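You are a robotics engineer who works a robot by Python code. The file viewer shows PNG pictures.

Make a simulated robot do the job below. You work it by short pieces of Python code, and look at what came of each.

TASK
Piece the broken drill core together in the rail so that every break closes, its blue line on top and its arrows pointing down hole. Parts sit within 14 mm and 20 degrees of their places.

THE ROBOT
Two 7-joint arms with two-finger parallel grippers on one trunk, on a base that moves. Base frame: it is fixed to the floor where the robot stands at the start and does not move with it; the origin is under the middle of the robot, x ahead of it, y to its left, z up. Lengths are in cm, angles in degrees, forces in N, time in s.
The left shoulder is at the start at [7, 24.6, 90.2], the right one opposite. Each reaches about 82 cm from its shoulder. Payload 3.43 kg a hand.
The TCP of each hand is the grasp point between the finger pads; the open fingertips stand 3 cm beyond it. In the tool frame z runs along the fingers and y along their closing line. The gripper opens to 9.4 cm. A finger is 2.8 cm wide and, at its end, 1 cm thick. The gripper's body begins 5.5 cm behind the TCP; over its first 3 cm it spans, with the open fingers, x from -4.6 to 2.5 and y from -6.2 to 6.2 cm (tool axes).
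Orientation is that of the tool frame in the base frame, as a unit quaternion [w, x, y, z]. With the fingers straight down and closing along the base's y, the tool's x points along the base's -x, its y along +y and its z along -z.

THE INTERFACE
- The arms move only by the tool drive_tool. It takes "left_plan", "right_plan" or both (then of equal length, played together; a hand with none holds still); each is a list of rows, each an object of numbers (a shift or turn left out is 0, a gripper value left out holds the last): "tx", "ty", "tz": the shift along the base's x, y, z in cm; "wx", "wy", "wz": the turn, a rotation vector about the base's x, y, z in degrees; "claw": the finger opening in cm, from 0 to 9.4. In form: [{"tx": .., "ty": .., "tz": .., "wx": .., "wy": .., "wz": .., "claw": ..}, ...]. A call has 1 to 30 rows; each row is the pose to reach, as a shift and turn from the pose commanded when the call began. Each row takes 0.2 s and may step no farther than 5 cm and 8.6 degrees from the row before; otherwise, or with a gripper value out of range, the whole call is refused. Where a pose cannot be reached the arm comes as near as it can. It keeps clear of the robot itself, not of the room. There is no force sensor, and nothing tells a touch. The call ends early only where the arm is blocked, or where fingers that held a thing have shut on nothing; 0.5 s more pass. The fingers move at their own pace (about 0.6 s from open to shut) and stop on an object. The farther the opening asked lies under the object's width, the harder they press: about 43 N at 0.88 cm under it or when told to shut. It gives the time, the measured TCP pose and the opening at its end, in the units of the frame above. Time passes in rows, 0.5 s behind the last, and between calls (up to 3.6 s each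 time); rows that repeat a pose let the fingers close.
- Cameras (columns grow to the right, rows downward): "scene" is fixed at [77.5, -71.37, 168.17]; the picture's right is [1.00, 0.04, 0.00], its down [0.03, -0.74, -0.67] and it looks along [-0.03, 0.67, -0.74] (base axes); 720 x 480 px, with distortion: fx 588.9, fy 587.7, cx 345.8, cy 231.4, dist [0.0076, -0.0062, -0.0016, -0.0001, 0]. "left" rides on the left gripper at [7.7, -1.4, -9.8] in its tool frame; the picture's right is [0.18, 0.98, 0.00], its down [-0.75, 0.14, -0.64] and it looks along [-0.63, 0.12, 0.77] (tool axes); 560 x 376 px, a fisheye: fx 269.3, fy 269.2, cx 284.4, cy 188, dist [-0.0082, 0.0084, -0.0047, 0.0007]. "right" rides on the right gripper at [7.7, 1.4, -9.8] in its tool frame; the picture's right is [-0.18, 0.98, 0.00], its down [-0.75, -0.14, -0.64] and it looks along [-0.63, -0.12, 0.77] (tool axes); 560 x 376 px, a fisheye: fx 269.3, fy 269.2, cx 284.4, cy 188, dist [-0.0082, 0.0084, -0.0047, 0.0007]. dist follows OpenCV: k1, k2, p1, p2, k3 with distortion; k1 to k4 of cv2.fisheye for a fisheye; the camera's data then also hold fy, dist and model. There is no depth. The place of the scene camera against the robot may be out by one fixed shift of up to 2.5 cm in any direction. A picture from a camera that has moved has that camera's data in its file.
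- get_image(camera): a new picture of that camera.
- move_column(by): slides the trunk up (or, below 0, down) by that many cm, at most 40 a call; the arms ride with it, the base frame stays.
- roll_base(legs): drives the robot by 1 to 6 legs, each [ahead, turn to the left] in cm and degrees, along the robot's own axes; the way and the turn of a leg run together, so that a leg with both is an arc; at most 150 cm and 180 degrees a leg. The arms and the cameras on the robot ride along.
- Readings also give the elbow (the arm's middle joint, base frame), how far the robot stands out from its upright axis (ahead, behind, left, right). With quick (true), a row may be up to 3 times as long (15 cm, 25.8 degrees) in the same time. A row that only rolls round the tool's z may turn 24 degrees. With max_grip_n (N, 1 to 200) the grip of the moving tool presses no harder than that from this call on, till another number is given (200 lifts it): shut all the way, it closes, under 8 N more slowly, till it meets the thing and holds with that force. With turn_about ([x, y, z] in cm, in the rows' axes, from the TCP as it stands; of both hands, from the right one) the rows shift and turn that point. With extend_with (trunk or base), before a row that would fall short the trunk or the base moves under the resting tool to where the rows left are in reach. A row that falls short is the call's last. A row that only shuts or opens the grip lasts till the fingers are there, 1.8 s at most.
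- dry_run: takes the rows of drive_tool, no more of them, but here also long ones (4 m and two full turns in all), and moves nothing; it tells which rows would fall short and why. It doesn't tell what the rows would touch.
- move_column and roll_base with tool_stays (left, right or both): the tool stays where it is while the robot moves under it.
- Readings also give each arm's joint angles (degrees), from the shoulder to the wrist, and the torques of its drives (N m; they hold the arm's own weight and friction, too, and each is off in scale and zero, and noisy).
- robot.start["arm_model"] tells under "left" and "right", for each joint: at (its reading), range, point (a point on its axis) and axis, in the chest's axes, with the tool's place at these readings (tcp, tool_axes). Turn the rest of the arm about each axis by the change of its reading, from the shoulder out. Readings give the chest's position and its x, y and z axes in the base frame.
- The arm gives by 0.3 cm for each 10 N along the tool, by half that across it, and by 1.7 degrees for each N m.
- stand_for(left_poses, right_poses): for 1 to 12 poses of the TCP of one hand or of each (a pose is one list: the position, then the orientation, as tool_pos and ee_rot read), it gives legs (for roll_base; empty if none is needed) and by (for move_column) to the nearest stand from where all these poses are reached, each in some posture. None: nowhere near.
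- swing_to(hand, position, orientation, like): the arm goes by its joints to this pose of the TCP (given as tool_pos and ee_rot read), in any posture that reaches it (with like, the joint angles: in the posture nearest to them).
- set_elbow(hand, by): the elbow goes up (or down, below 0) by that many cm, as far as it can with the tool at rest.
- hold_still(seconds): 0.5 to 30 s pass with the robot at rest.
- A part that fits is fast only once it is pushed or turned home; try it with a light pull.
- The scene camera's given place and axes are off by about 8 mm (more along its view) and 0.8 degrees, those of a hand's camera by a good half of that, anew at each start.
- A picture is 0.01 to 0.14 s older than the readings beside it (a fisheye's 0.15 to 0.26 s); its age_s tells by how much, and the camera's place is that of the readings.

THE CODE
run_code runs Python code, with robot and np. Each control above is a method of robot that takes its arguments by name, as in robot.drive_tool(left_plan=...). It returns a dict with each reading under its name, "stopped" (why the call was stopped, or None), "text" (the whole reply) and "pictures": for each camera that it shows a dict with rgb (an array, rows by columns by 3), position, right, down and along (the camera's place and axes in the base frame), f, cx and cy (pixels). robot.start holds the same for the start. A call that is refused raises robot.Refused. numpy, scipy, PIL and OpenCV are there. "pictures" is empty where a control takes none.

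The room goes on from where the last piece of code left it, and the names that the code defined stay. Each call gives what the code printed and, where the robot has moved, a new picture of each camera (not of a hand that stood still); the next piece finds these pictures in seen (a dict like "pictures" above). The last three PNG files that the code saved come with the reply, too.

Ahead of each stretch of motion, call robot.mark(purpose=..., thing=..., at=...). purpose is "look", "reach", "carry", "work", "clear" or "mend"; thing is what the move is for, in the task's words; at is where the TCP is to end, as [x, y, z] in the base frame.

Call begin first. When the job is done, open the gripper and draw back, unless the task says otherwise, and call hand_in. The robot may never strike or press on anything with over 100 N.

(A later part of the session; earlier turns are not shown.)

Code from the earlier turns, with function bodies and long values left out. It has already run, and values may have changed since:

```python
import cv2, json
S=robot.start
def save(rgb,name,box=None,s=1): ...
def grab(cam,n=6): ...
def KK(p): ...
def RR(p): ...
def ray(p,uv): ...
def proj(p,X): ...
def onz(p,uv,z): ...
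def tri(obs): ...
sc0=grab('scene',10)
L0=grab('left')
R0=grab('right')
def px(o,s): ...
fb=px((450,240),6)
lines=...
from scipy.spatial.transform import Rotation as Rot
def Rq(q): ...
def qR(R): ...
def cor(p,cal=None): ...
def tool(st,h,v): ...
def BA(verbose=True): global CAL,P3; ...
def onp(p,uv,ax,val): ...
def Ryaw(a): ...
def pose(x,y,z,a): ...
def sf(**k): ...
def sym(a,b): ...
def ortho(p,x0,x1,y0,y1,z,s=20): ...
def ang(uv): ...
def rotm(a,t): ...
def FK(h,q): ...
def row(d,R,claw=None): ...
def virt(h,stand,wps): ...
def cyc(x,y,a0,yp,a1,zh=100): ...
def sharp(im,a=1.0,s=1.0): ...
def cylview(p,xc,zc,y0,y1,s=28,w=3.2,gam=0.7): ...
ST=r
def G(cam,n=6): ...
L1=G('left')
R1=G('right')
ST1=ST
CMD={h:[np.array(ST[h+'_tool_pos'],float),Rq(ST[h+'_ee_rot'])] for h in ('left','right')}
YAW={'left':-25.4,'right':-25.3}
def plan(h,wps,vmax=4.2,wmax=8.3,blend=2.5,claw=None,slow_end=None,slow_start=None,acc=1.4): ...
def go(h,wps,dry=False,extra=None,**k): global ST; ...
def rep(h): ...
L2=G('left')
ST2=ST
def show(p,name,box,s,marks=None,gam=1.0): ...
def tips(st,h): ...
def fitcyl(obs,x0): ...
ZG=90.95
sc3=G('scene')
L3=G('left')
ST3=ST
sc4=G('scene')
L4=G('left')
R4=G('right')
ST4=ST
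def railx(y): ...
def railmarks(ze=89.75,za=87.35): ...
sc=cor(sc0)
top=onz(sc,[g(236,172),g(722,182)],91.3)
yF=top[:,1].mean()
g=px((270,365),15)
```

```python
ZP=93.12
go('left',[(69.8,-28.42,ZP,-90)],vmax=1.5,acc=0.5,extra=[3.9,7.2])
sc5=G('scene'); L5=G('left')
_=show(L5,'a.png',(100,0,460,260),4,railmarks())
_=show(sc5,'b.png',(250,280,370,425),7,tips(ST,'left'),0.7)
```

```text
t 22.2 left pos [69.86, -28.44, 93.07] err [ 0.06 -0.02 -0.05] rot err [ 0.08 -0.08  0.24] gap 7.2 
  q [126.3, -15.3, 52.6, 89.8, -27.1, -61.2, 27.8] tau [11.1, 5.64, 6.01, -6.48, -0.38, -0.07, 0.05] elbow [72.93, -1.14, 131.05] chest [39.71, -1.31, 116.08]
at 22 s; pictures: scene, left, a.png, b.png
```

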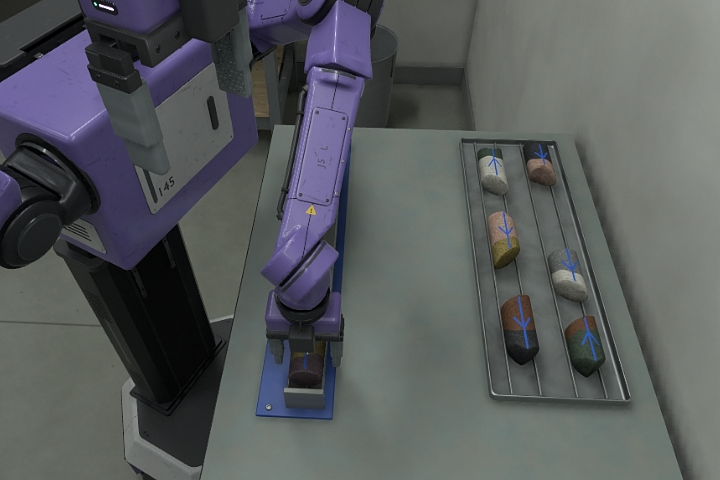

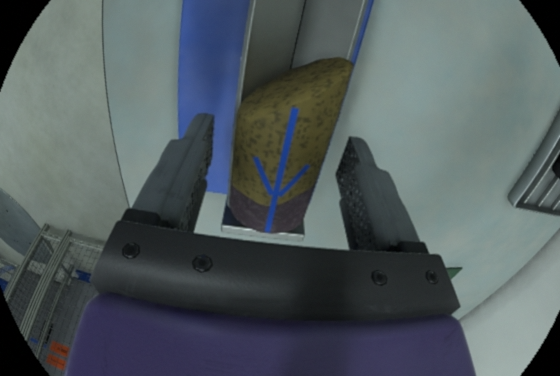

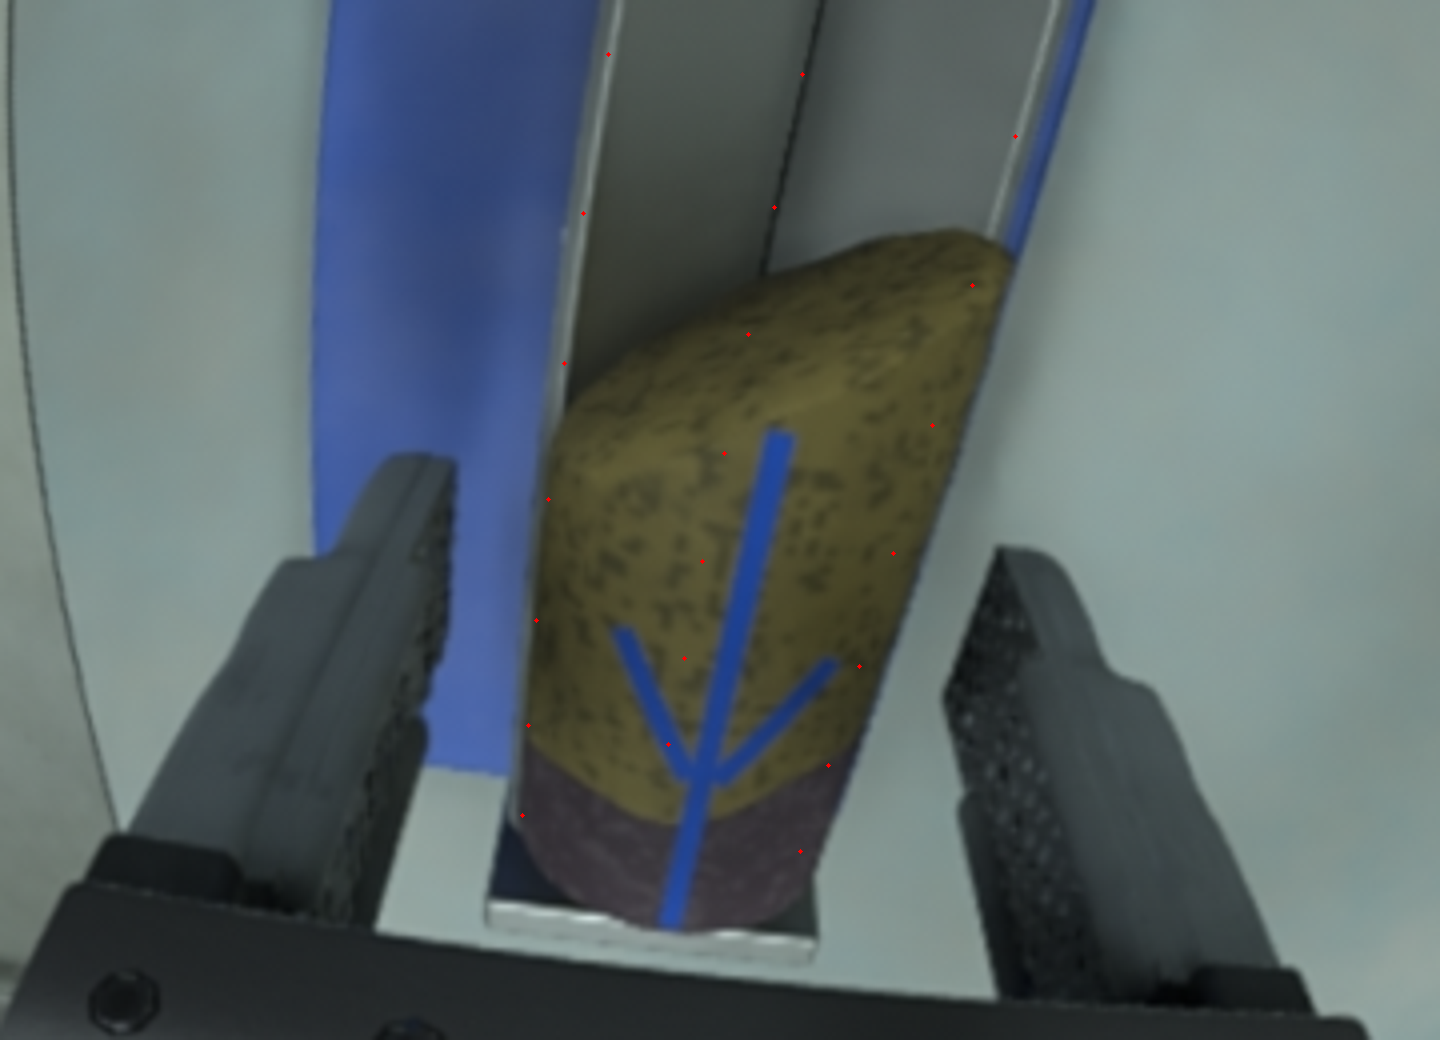

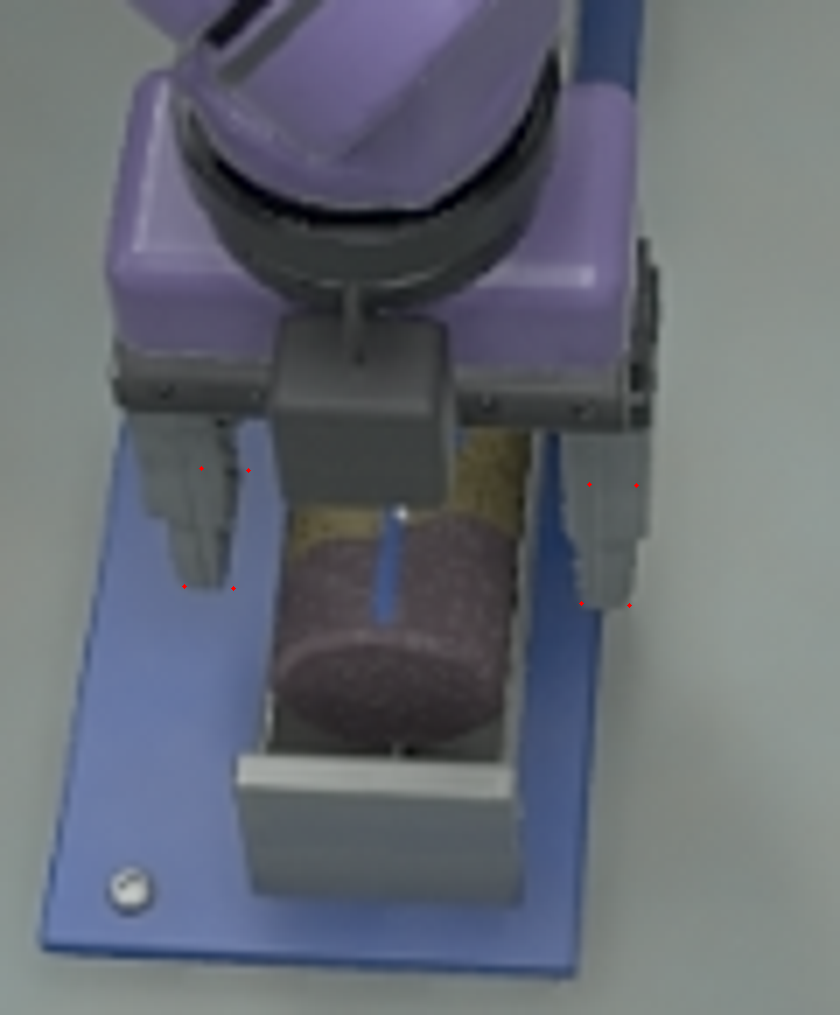

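```python
def blue_profile(p,x,z,y0,y1):
    ys=np.arange(y0,y1,0.02); xs=np.arange(-0.8,0.801,0.04)
    Y,X=np.meshgrid(ys,xs); xc=railx(Y) if x is None else x
    uv=proj(cor(p),np.c_[(X+xc).ravel(),Y.ravel(),np.full(X.size,z)]).reshape(*X.shape,2).astype(np.float32)
    im=cv2.remap(p['rgb'].astype(np.float32),uv[...,0],uv[...,1],cv2.INTER_LINEAR)
    b=im[...,2]-im[...,0]; m=b.max(0); thr=0.5*np.percentile(m[m>40],60) if (m>40).any() else 999
    on=np.r_[0,m>thr,0].astype(int); a=np.where(np.diff(on)==1)[0]; e=np.where(np.diff(on)==-1)[0]; out=[]
    for i,j in zip(a,e):
        if j-i<25: continue
        w=np.maximum(b[:,i:j]-thr,0); out.append((round(ys[i],2),round(ys[j-1],2),round(float(np.median((w*xs[:,None]).sum(0)/w.sum(0))),2)))
    return [tuple(float(v) for v in o) for o in out]
print('tray',blue_profile(sc0,101.66,90.96,-30,24),blue_profile(sc0,111.07,90.96,-30,24))
robot.mark(purpose='reach',thing='pink and yellow core piece',at=[101.68,-2.7,ZG])
go('left',[(69.8,-28.42,99,-90),(101.68,-2.7,98,-90),(101.68,-2.7,ZG,-90)],blend=3,slow_end=(3,1.5),extra=[7.2,3.9])
sc6=G('scene'); L6=G('left'); R6=G('right')
print('rail',blue_profile(sc6,None,93.08,-34,24),blue_profile(R6,None,93.08,-34,-18))
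print('held',blue_profile(L6,101.68,90.96,-9,4),blue_profile(sc6,101.68,90.96,-9,4))
_=show(L6,'a.png',(130,0,430,260),3,[P3['C0'],P3['C1']]+tips(ST,'left'))
```

```text
tray [(-26.06, -16.84, 0.01), (-6.7, 1.36, -0.04), (11.2, 18.42, -0.07)] [(-27.52, -20.3, 0.02), (-13.18, -6.56, 0.0), (0.54, 7.48, -0.04), (15.5, 20.36, -0.07)]
t 26.8 left pos [101.62, -2.83, 90.94] err [-0.06 -0.13 -0.01] rot err [ 0.08 -0.08  0.24] gap 4.69 
  q [118.8, 31.8, 35.3, 85.0, -38.7, -68.0, -14.2] tau [15.2, -2.48, 7.19, -5.7, -0.55, -0.05, 0.03] elbow [83.78, 20.52, 126.44] chest [39.7, -1.29, 116.12]
rail [(-32.1, -24.88, -0.03)] [(-32.32, -28.26, -0.05)]
held [(-7.28, 1.2, 0.02)] [(-6.74, -0.04, 0.09)]
at 27 s; pictures: scene, left, a.png
```

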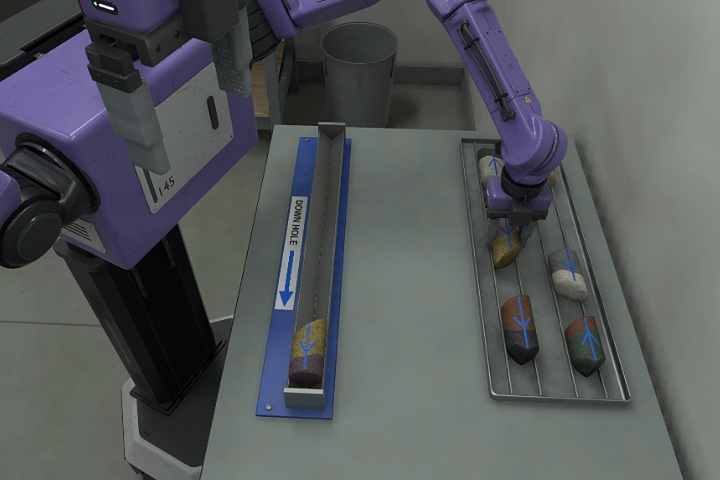

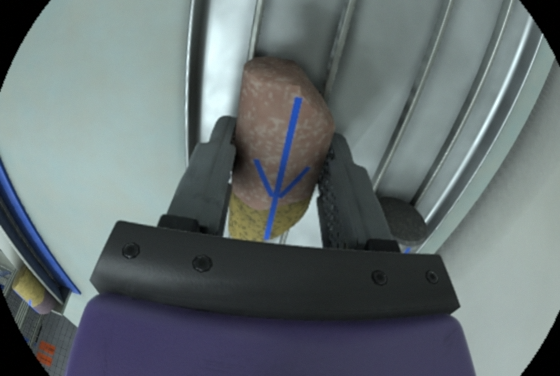

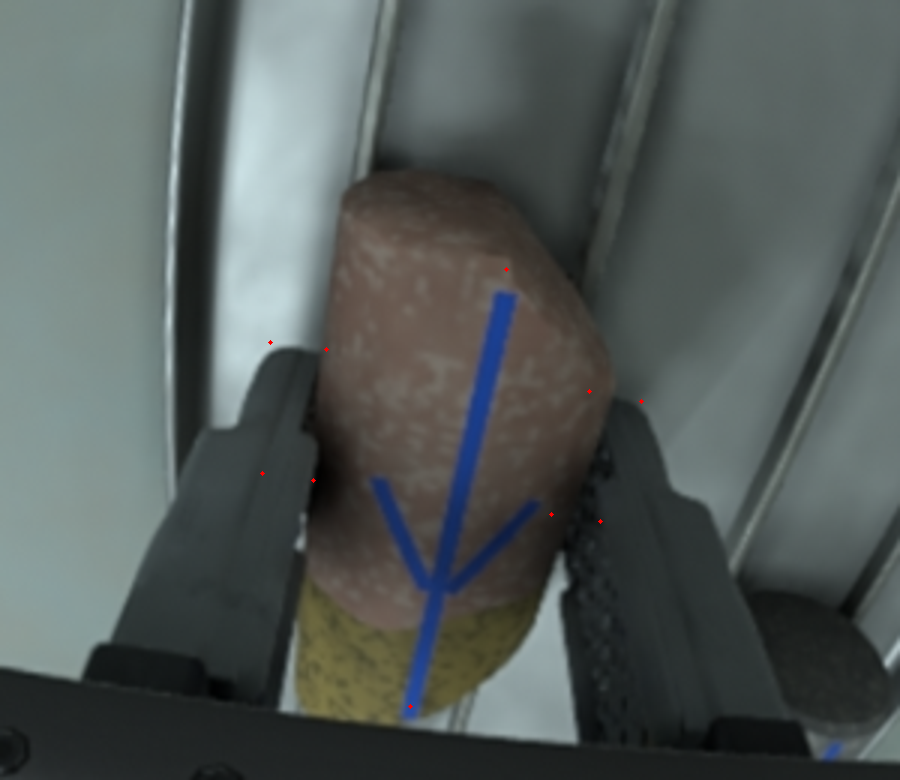

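```python
ZP=93.14
robot.mark(purpose='carry',thing='pink and yellow core piece',at=[69.78,-20.4,ZP])
go('left',[(101.68,-2.7,99,-90),(69.8,-18.6,99.5,-90),(69.8,-18.6,96,-90),(69.8,-18.6,ZP+0.5,-90),(69.8,-18.6,ZP,-90),(69.8,-20.4,ZP,-90)],blend=3.5,slow_end=(3,0.7))
sc7=G('scene'); L7=G('left'); R7=G('right')
print('rail',blue_profile(sc7,None,93.08,-34,24),blue_profile(R7,None,93.08,-34,-18))
print('held',blue_profile(L7,None,93.08,-28,-14))
a=show(sc6,None,(270,290,350,410),8,None,0.7); b=show(sc7,None,(270,290,350,410),8,None,0.7)
save(np.hstack([a,b]),'a.png')
```

```text
t 31.0 left pos [69.8, -20.55, 93.07] err [ 0.   -0.15 -0.07] rot err [0.16 0.   0.16] gap 4.69 
  q [133.5, -5.1, 50.6, 109.9, -34.1, -52.2, 29.6] tau [11.22, 6.36, 6.63, -7.73, -0.47, 0.09, 0.05] elbow [74.43, 4.31, 134.21] chest [39.68, -1.3, 116.11]
rail [(-32.64, -25.38, -0.02), (-24.44, -20.82, -0.04), (-7.78, 0.86, 0.03), (1.8, 23.98, -0.07)] [(-32.58, -28.68, -0.04)]
held [(-24.98, -16.48, 0.11)]
at 31 s; pictures: scene, left, a.png
```

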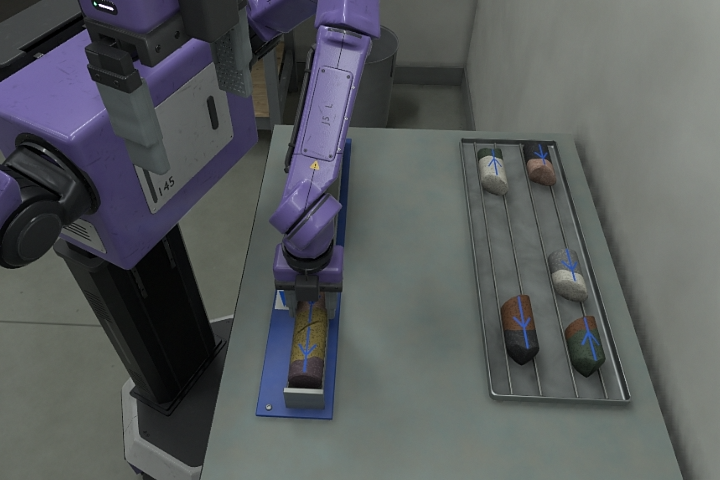

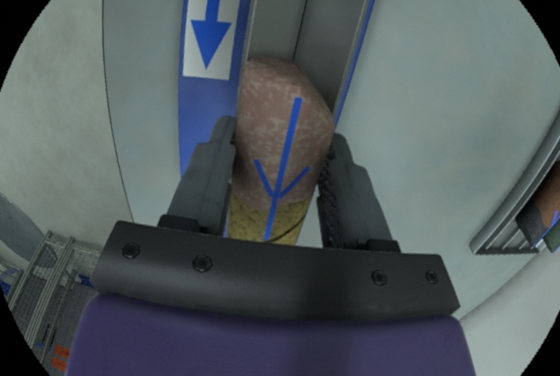

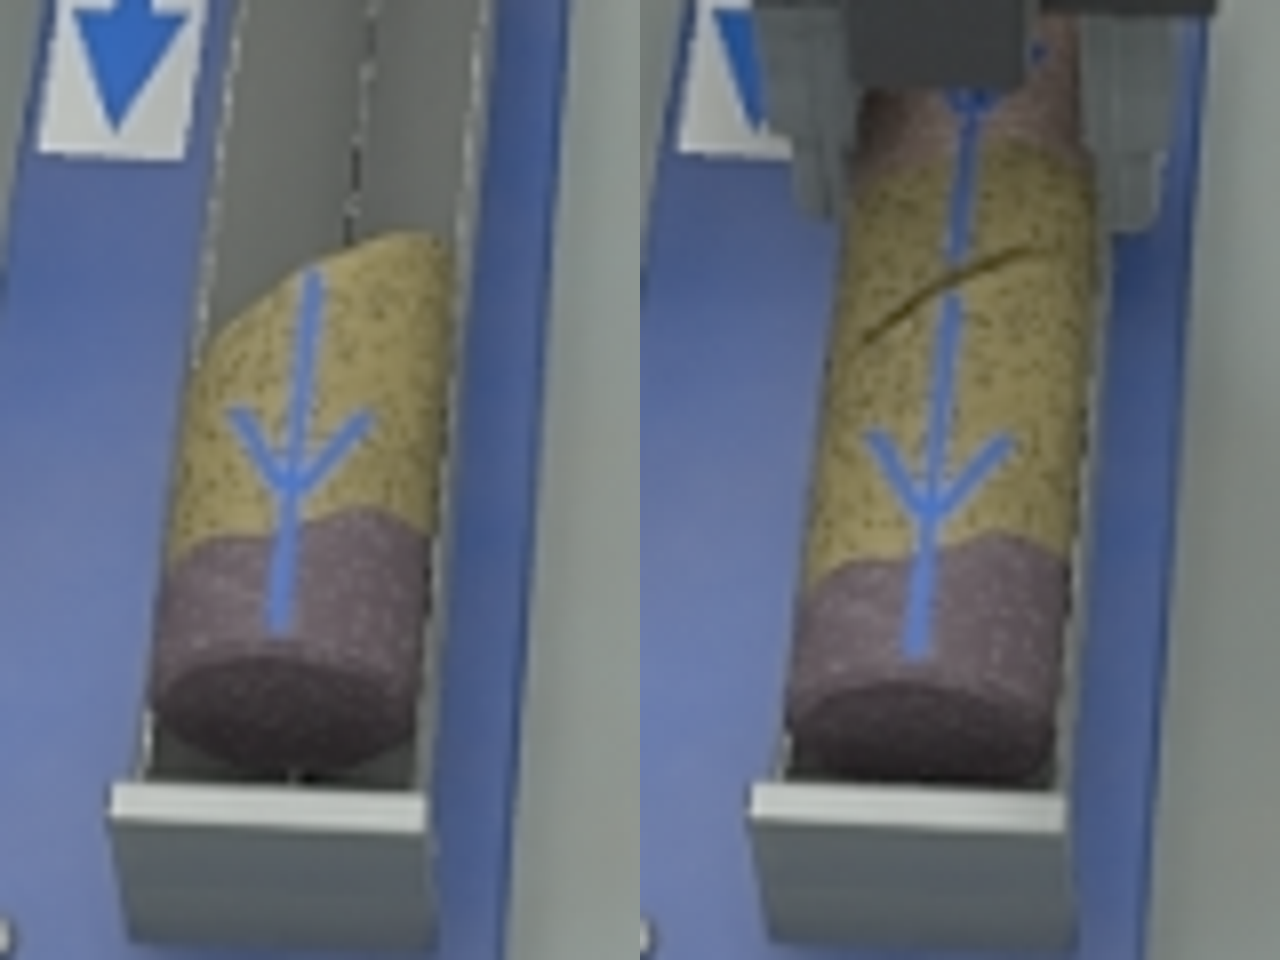

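```python
robot.mark(purpose='work',thing='pink and yellow core piece',at=[69.8,-21.68,ZP])
go('left',[(69.8,-21.68,ZP,-90)],vmax=0.5,acc=0.4)
sc8=G('scene'); L8=G('left'); R8=G('right')
print('rail',blue_profile(sc8,None,93.08,-35,-10),blue_profile(R8,None,93.08,-35,-18))
print('held',blue_profile(L8,None,93.08,-28,-14))
a=show(sc8,None,(270,290,350,410),8,None,0.7); b=show(R8,None,(285,0,365,96),10,None,0.7)
save(np.hstack([a,b]),'a.png')
```

```text
t 32.1 left pos [69.83, -21.61, 93.19] err [0.03 0.07 0.05] rot err [0.16 0.16 0.16] gap 4.69 
  q [132.4, -6.4, 51.0, 107.2, -32.9, -53.5, 29.2] tau [11.84, 6.24, 6.49, -8.7, -0.9, 0.42, 0.09] elbow [74.36, 3.16, 133.89] chest [39.67, -1.28, 116.11]
rail [(-33.74, -26.52, -0.02), (-25.48, -23.22, -0.01)] [(-33.78, -29.68, -0.05), (-20.18, -18.02, 0.25)]
held [(-25.9, -17.48, 0.14)]
at 32 s; pictures: scene, left, a.png
```

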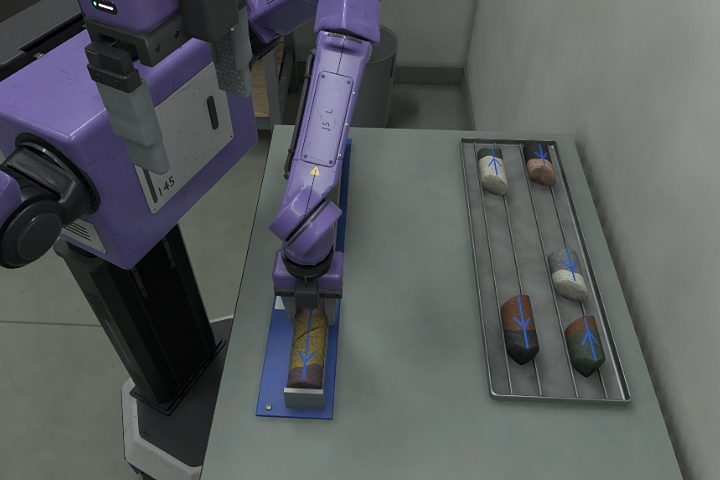

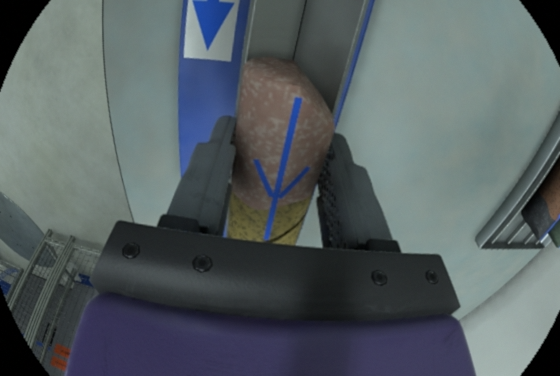

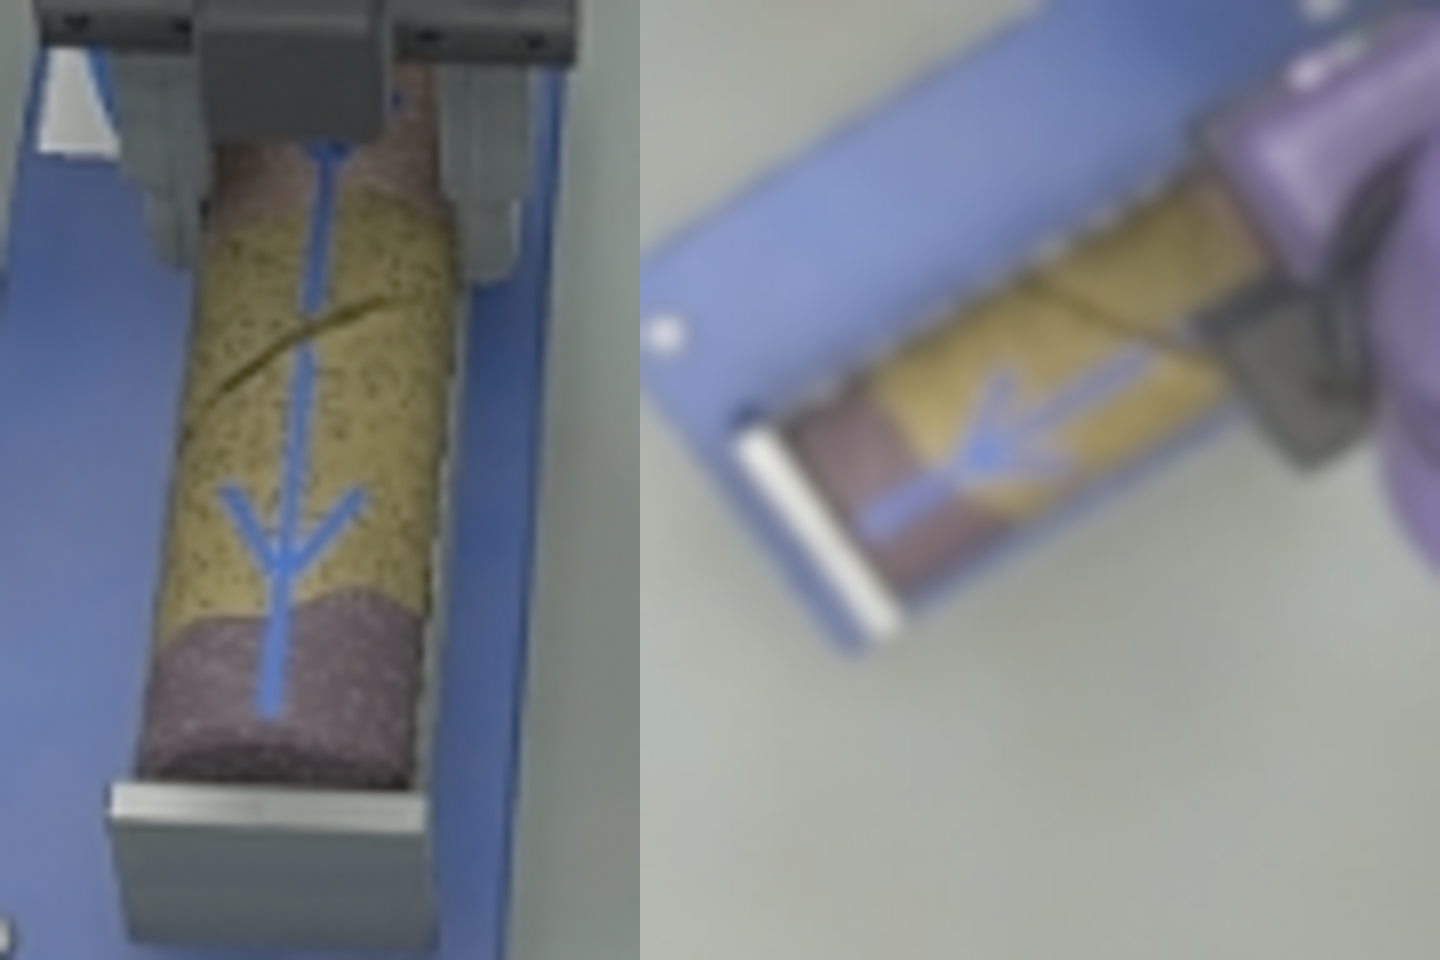

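```python
def claw(h,c):
    global ST
    ST=robot.drive_tool(**{h+'_plan':[dict(claw=c)]}); rep(h)
robot.mark(purpose='clear',thing='pink and yellow core piece',at=[69.8,-21.68,ZP])
claw('left',7.2)
L9=G('left'); print('released',blue_profile(L9,None,93.08,-28,-14))
robot.mark(purpose='reach',thing='black and pink core piece',at=[111.03,17.55,ZG])
go('left',[(69.8,-21.68,99,-90),(111.03,17.55,98,-90),(111.03,17.55,ZG,-90)],blend=3,slow_end=(3,1.5),extra=[7.2,3.9])
sc10=G('scene'); L10=G('left'); R10=G('right')
print('rail',blue_profile(sc10,None,93.08,-35,24),blue_profile(R10,None,93.08,-35,-10))
print('held',blue_profile(L10,111.03,90.96,12,24),blue_profile(sc10,111.03,90.96,12,24))
_=show(L10,'a.png',(130,0,430,260),3,[P3['B0'],P3['B1']]+tips(ST,'left'))
_=show(sc10,'b.png',(270,260,350,410),7,None,0.7)
```

```text
t 33.2 left pos [69.84, -21.78, 93.12] err [ 0.04 -0.1  -0.02] rot err [0.16 0.16 0.16] gap 7.17 
  q [132.3, -6.5, 50.9, 106.9, -32.9, -53.6, 29.1] tau [10.55, 5.56, 5.64, -5.5, -0.47, -0.06, 0.04] elbow [74.09, 3.64, 134.21] chest [39.68, -1.28, 116.11]
released [(-25.96, -17.52, 0.1)]
t 38.2 left pos [110.95, 17.39, 90.78] err [-0.08 -0.16 -0.17] rot err [-0.08  0.08 -0.  ] gap 4.67 
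  q [118.1, 50.5, 30.3, 69.5, -36.3, -75.4, -41.6] tau [13.58, -5.69, 7.02, -5.58, -0.55, -0.09, 0.03] elbow [82.26, 29.19, 122.86] chest [39.71, -1.2, 116.04]
rail [(-33.74, -26.52, -0.02), (-25.58, -17.34, -0.03)] [(-33.88, -29.94, -0.06), (-22.86, -21.44, -0.07)]
held [(14.02, 19.92, 0.09)] [(15.26, 20.22, -0.08)]
at 38 s; pictures: scene, left, a.png, b.png
```

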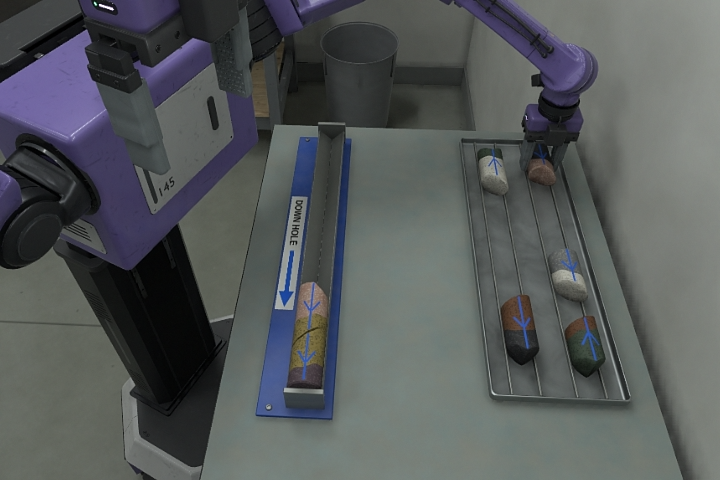

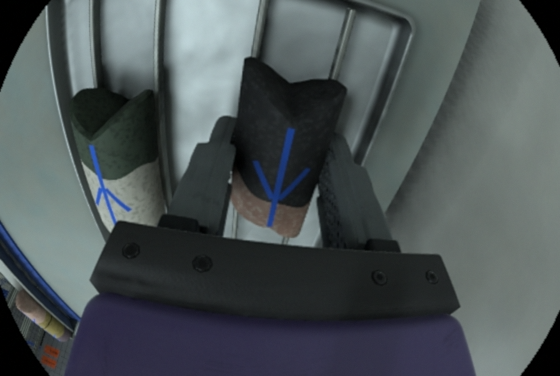

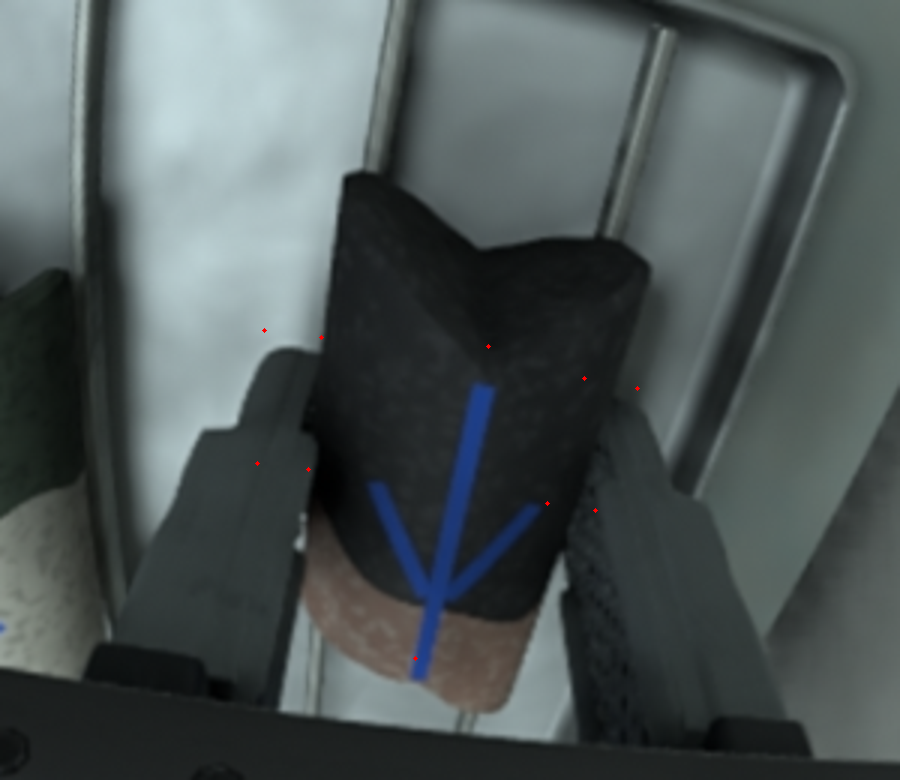

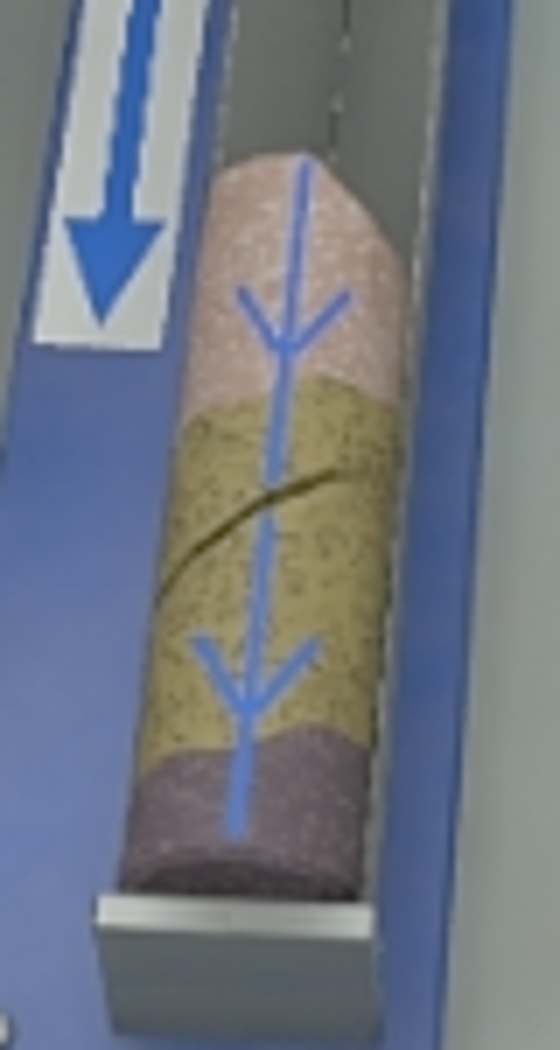

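```python
MOUNT={}
for hh,lst in (('left',[(L0,S),(L1,ST1),(L2,ST2),(L3,ST3),(L4,ST4)]),('right',[(R0,S),(R1,ST1),(R4,ST4)])):
    ps=[Rq(s[hh+'_ee_rot']).inv().apply(p['position']-np.array(s[hh+'_tool_pos'])) for p,s in lst]
    Rs=Rot.from_matrix([Rq(s[hh+'_ee_rot']).inv().as_matrix()@RR(p) for p,s in lst]).mean()
    print(hh,np.array(ps).tolist()); MOUNT[hh]=(np.array([7.7,-1.4 if hh=='left' else 1.4,-9.8]),Rs)
def at(p,pos,yaw):
    q=dict(p); t,R=MOUNT[p['cam']]; q['position']=np.array(pos)+Ryaw(yaw).apply(t)
    q['right'],q['down'],q['along']=(Ryaw(yaw)*R).as_matrix().T; return q
def inhand(p,yaw): return blue_profile(at(p,[0,0,0],yaw),0,0.0,-7,7)
print('D',inhand(L3,-90),inhand(L5,-90),'C',inhand(L6,-90),inhand(L8,-90),inhand(L9,-90),'B',inhand(L10,-90))
robot.mark(purpose='carry',thing='black and pink core piece',at=[69.77,-13.6,ZP])
go('left',[(111.03,17.55,99,-90),(69.77,-12.1,99.5,-90),(69.77,-12.1,96,-90),(69.77,-12.1,ZP+0.5,-90),(69.77,-12.1,ZP,-90),(69.77,-13.6,ZP,-90)],blend=3.5,slow_end=(3,0.7))
sc11=G('scene'); L11=G('left')
print('rail',blue_profile(sc11,None,93.08,-35,-8))
print('held',inhand(L11,-90))
a=show(sc11,None,(270,255,350,405),7,None,0.7); b=show(L11,None,(190,50,380,260),5,None,0.6)
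save(np.hstack([a,b]),'a.png')
```

```text
left [[7.810284359715638, -1.4100000000000001, -9.865640284359722], [7.777268628549902, -1.4897537206149578, -9.78053303922068], [7.523443157107197, -1.4381693784654948, -9.638779585643661], [7.6838098067518334, -1.4738098067518262, -9.757066747090871], [7.699202851212344, -1.2736900545190406, -9.690964301910466]]
right [[7.760567338865325, 1.4494326611346777, -9.722661134677741], [7.697085947760098, 1.482583949834995, -9.783757598412047], [7.71642101147784, 1.439180552764173, -9.894453300216671]]
D [(-3.76, 3.56, 0.13)] [(-3.86, 3.48, 0.11)] C [(-4.54, 3.96, 0.15)] [(-4.54, 3.96, 0.14)] [(-4.32, 4.16, -0.04)] B [(-3.36, 2.6, 0.15)]
t 43.0 left pos [69.77, -13.72, 93.16] err [ 0.   -0.12  0.02] rot err [ 0.  0. -0.] gap 4.67 
  q [137.8, 4.3, 48.0, 124.6, -42.8, -47.5, 32.9] tau [10.72, 4.81, 6.2, -5.89, -0.46, 0.02, 0.02] elbow [75.54, 8.95, 136.46] chest [39.63, -1.18, 116.26]
rail [(-33.74, -26.5, -0.02), (-25.58, -17.44, -0.03), (-16.06, -13.54, -0.06)]
held [(-4.82, -4.34, 0.22), (-3.34, 2.6, 0.15)]
at 43 s; pictures: scene, left, a.png
```

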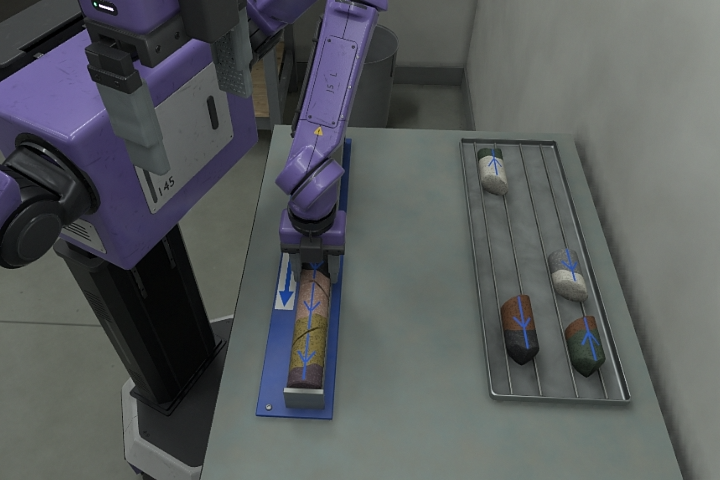

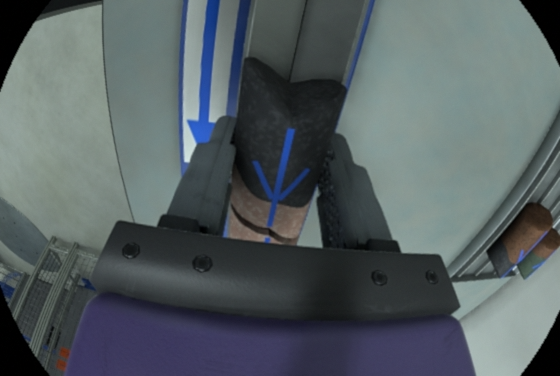

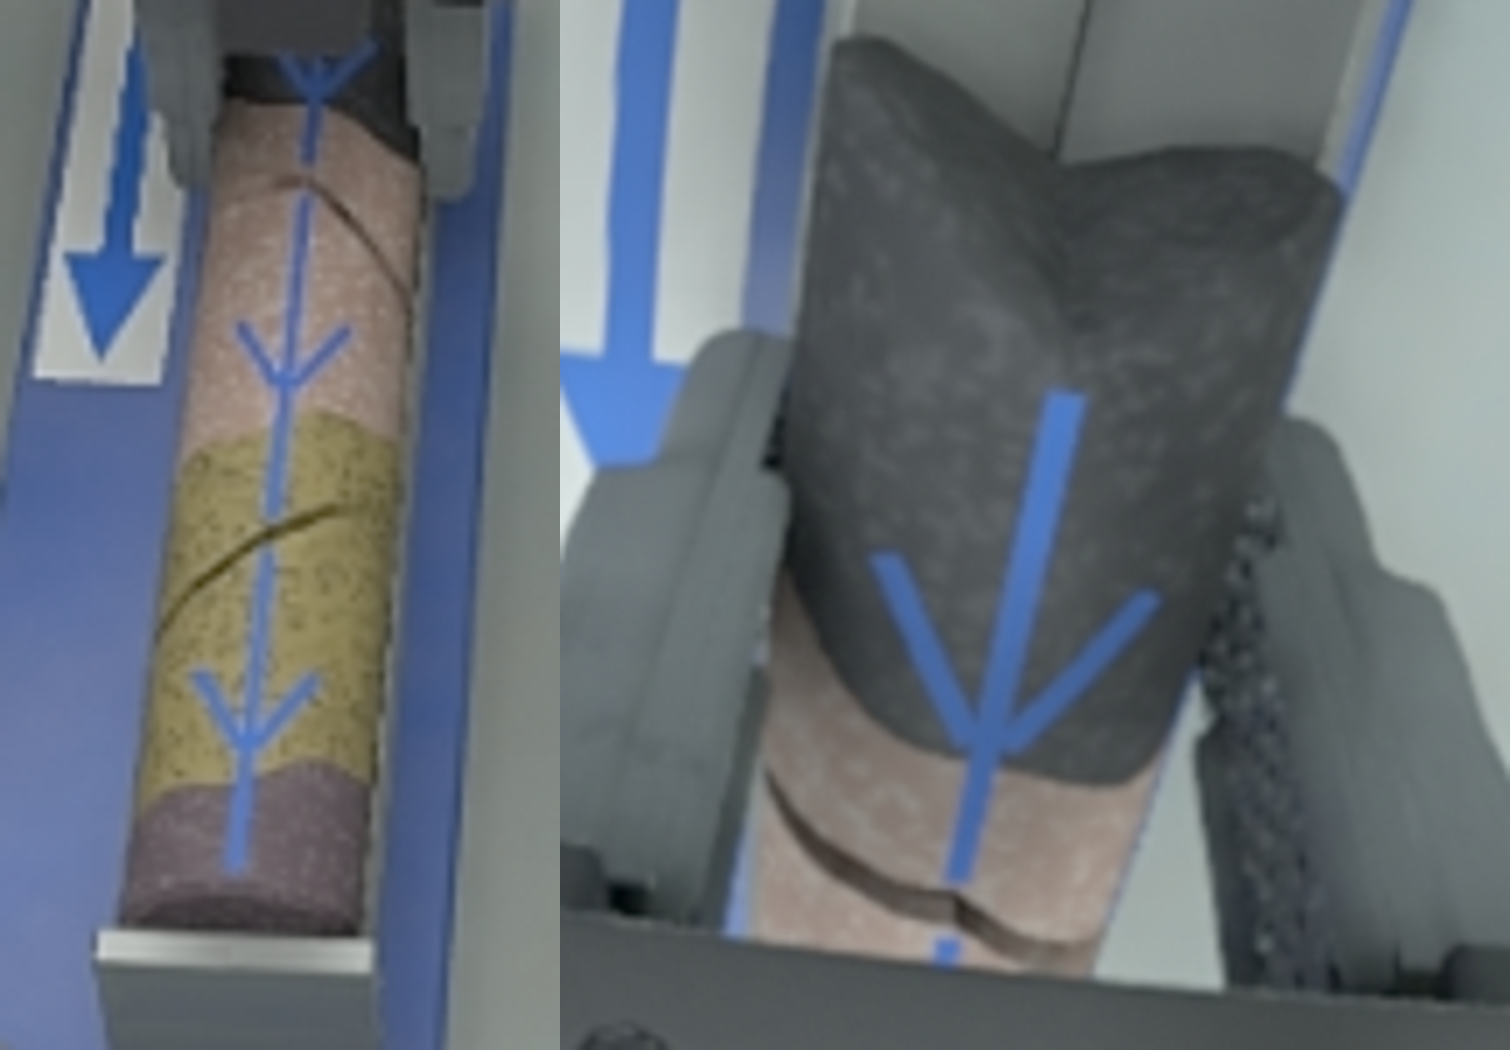

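```python
robot.mark(purpose='work',thing='black and pink core piece',at=[69.77,-14.05,ZP])
go('left',[(69.77,-14.05,ZP,-90)],vmax=0.3,acc=0.4)
sc12=G('scene'); L12=G('left')
print('rail',blue_profile(sc12,None,93.08,-35,-8))
print('held',inhand(L12,-90))
a=show(sc12,None,(270,255,350,405),7,None,0.7); b=show(L12,None,(190,50,380,260),5,None,0.6)
save(np.hstack([a,b]),'a.png')
```

```text
t 44.0 left pos [69.75, -13.73, 93.18] err [-0.02  0.32  0.04] rot err [ 0.08 -0.08  0.08] gap 4.67 
  q [137.6, 3.9, 48.2, 124.2, -42.3, -47.9, 32.9] tau [11.27, 4.8, 8.95, -8.84, -0.58, 1.11, 0.0] elbow [75.42, 8.74, 136.45] chest [39.72, -1.05, 116.13]
rail [(-33.74, -26.5, -0.02), (-25.58, -17.48, -0.03), (-16.06, -13.56, -0.05)]
held [(-4.84, -3.94, 0.13), (-3.34, 2.6, 0.15)]
at 44 s; pictures: scene, a.png
```

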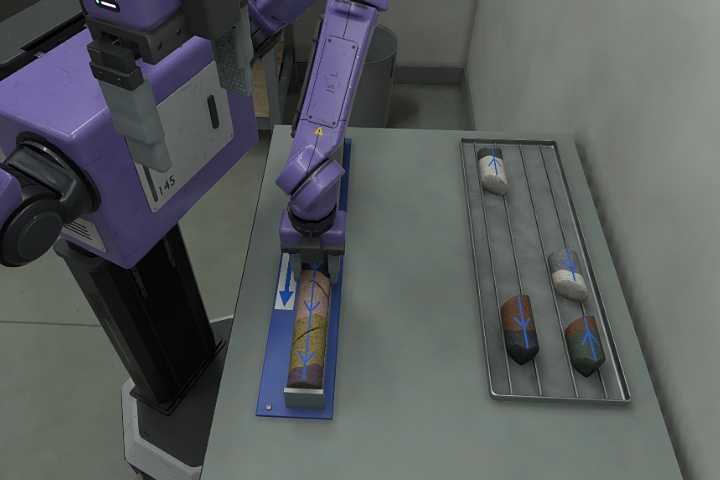

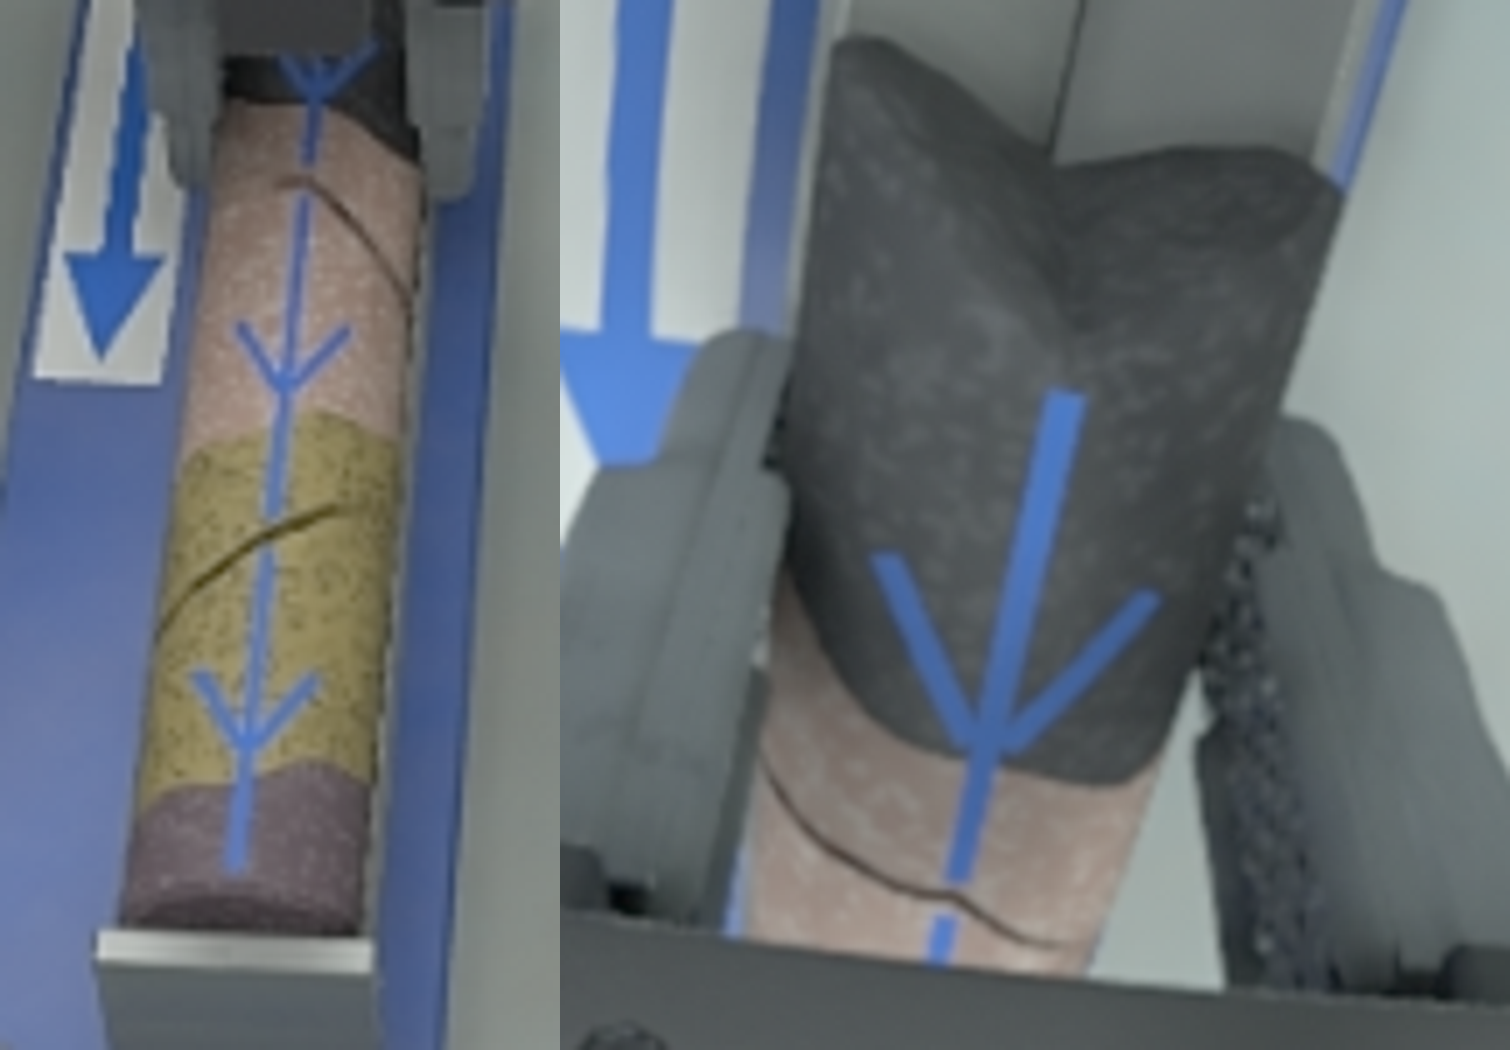

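```python
def dry(h,wps):
    rows=[row(np.array(w[:3])-CMD[h][0],[0,0,w[3]-YAW[h]]) for w in wps]
    return robot.dry_run(**{h+'_plan':rows})['text']
t=dry('left',[(69.77,-14.05,99,-90),(101.7,-21.4,98,-90),(101.7,-21.4,ZG,-90),(101.7,-21.4,99,-90),(69.75,-4.5,99.5,-90),(69.75,-4.5,97,-90),(69.75,-4.5,95,-90),(69.75,-4.5,ZP,-90),(69.75,-5.6,ZP,-90)])
print(t)
if t=='every row is in reach':
    robot.mark(purpose='clear',thing='black and pink core piece',at=[69.77,-14.05,ZP])
    claw('left',7.2)
    robot.mark(purpose='reach',thing='brown and black core piece',at=[101.7,-21.4,ZG])
    go('left',[(69.77,-14.05,99,-90),(101.7,-21.4,98,-90),(101.7,-21.4,ZG,-90)],blend=3,slow_end=(3,1.5),extra=[7.2,3.9])
    sc13=G('scene'); L13=G('left')
    print('rail',blue_profile(sc13,None,93.08,-35,24))
    print('held',inhand(L13,-90),blue_profile(sc13,101.7,90.96,-28,-15))
    _=show(sc13,'b.png',(270,230,350,410),6,None,0.7)
```

```text
every row is in reach
t 44.8 left pos [69.65, -14.11, 93.17] err [-0.12 -0.06  0.03] rot err [ 0.  0. -0.] gap 7.16 
  q [137.4, 3.5, 48.4, 123.6, -42.1, -48.0, 32.9] tau [9.26, 3.96, 5.21, -5.08, -0.53, -0.02, 0.01] elbow [75.3, 8.75, 136.06] chest [39.71, -1.3, 116.37]
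t 48.9 left pos [101.69, -21.55, 90.91] err [-0.01 -0.15 -0.04] rot err [ 0.08 -0.08  0.08] gap 4.69 
  q [100.1, 0.5, 46.0, 42.5, -24.7, -83.8, -9.8] tau [18.62, 0.83, 5.32, -6.64, -0.43, -0.01, 0.06] elbow [81.75, 4.01, 119.39] chest [39.65, -1.33, 116.17]
rail [(-33.72, -26.52, -0.02), (-25.56, -17.38, -0.03), (-16.36, -10.6, -0.0)]
held [(-4.84, 4.52, 0.14)] [(-26.06, -21.38, 0.06), (-16.7, -15.02, -0.26)]
at 49 s; pictures: scene, left, b.png
```

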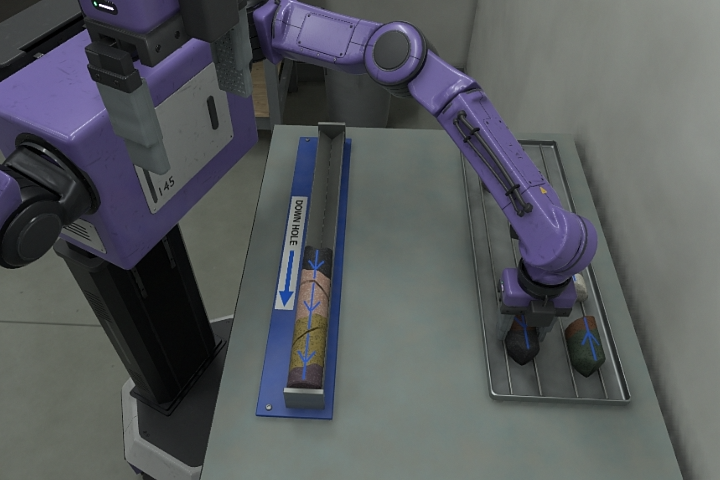

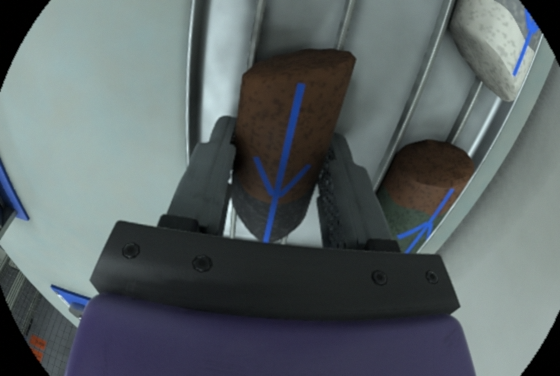

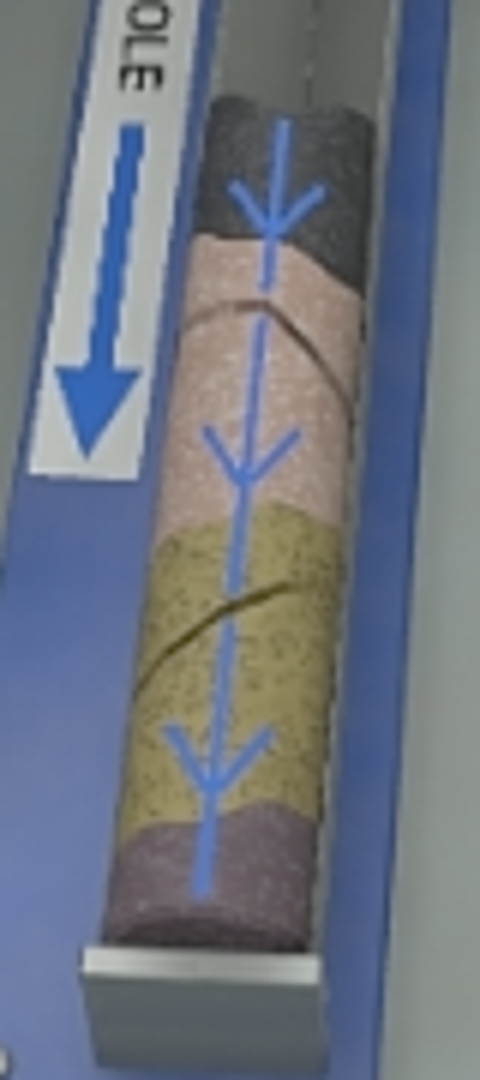

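```python
robot.mark(purpose='carry',thing='brown and black core piece',at=[69.75,-5.4,ZP])
yd=-4.15
go('left',[(101.7,-21.4,99,-90),(69.75,yd-0.3,101.5,-90),(69.75,yd,98,-90),(69.75,yd,ZP+0.5,-90),(69.75,yd,ZP,-90),(69.75,-5.42,ZP,-90)],blend=3.5,slow_end=(3,0.6),acc=1.1)
```

```text
t 53.6 left pos [69.7, -5.4, 93.2] err [-0.05  0.02  0.06] rot err [ 0.08 -0.08 -0.  ] gap 4.69 
  q [143.0, 16.6, 41.6, 140.1, -53.4, -45.3, 35.8] tau [8.99, 2.22, 5.62, -5.26, -0.53, -0.2, 0.03] elbow [76.06, 15.62, 137.41] chest [39.73, -1.41, 116.12]
at 54 s; pictures: scene, left
```

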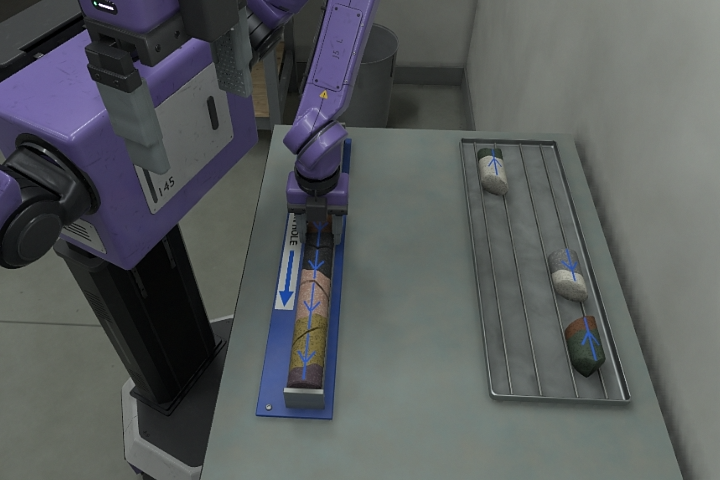

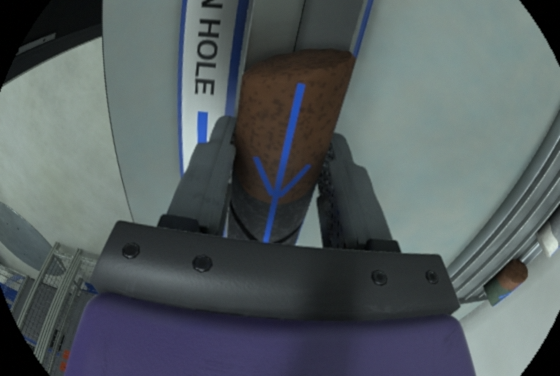

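```python
sc14=G('scene'); L14=G('left')
print('rail',blue_profile(sc14,None,93.08,-35,0))
print('held',inhand(L14,-90))
a=show(sc14,None,(275,200,355,350),7,None,0.55); b=show(L14,None,(190,40,380,250),5,None,0.5)
save(np.hstack([a,b]),'a.png')
```

```text
rail [(-33.74, -26.52, -0.02), (-25.58, -17.38, -0.03), (-16.38, -10.62, -0.0), (-9.8, -5.32, -0.0)]
held [(-4.82, 4.52, 0.14)]
at 54 s; pictures: a.png
```

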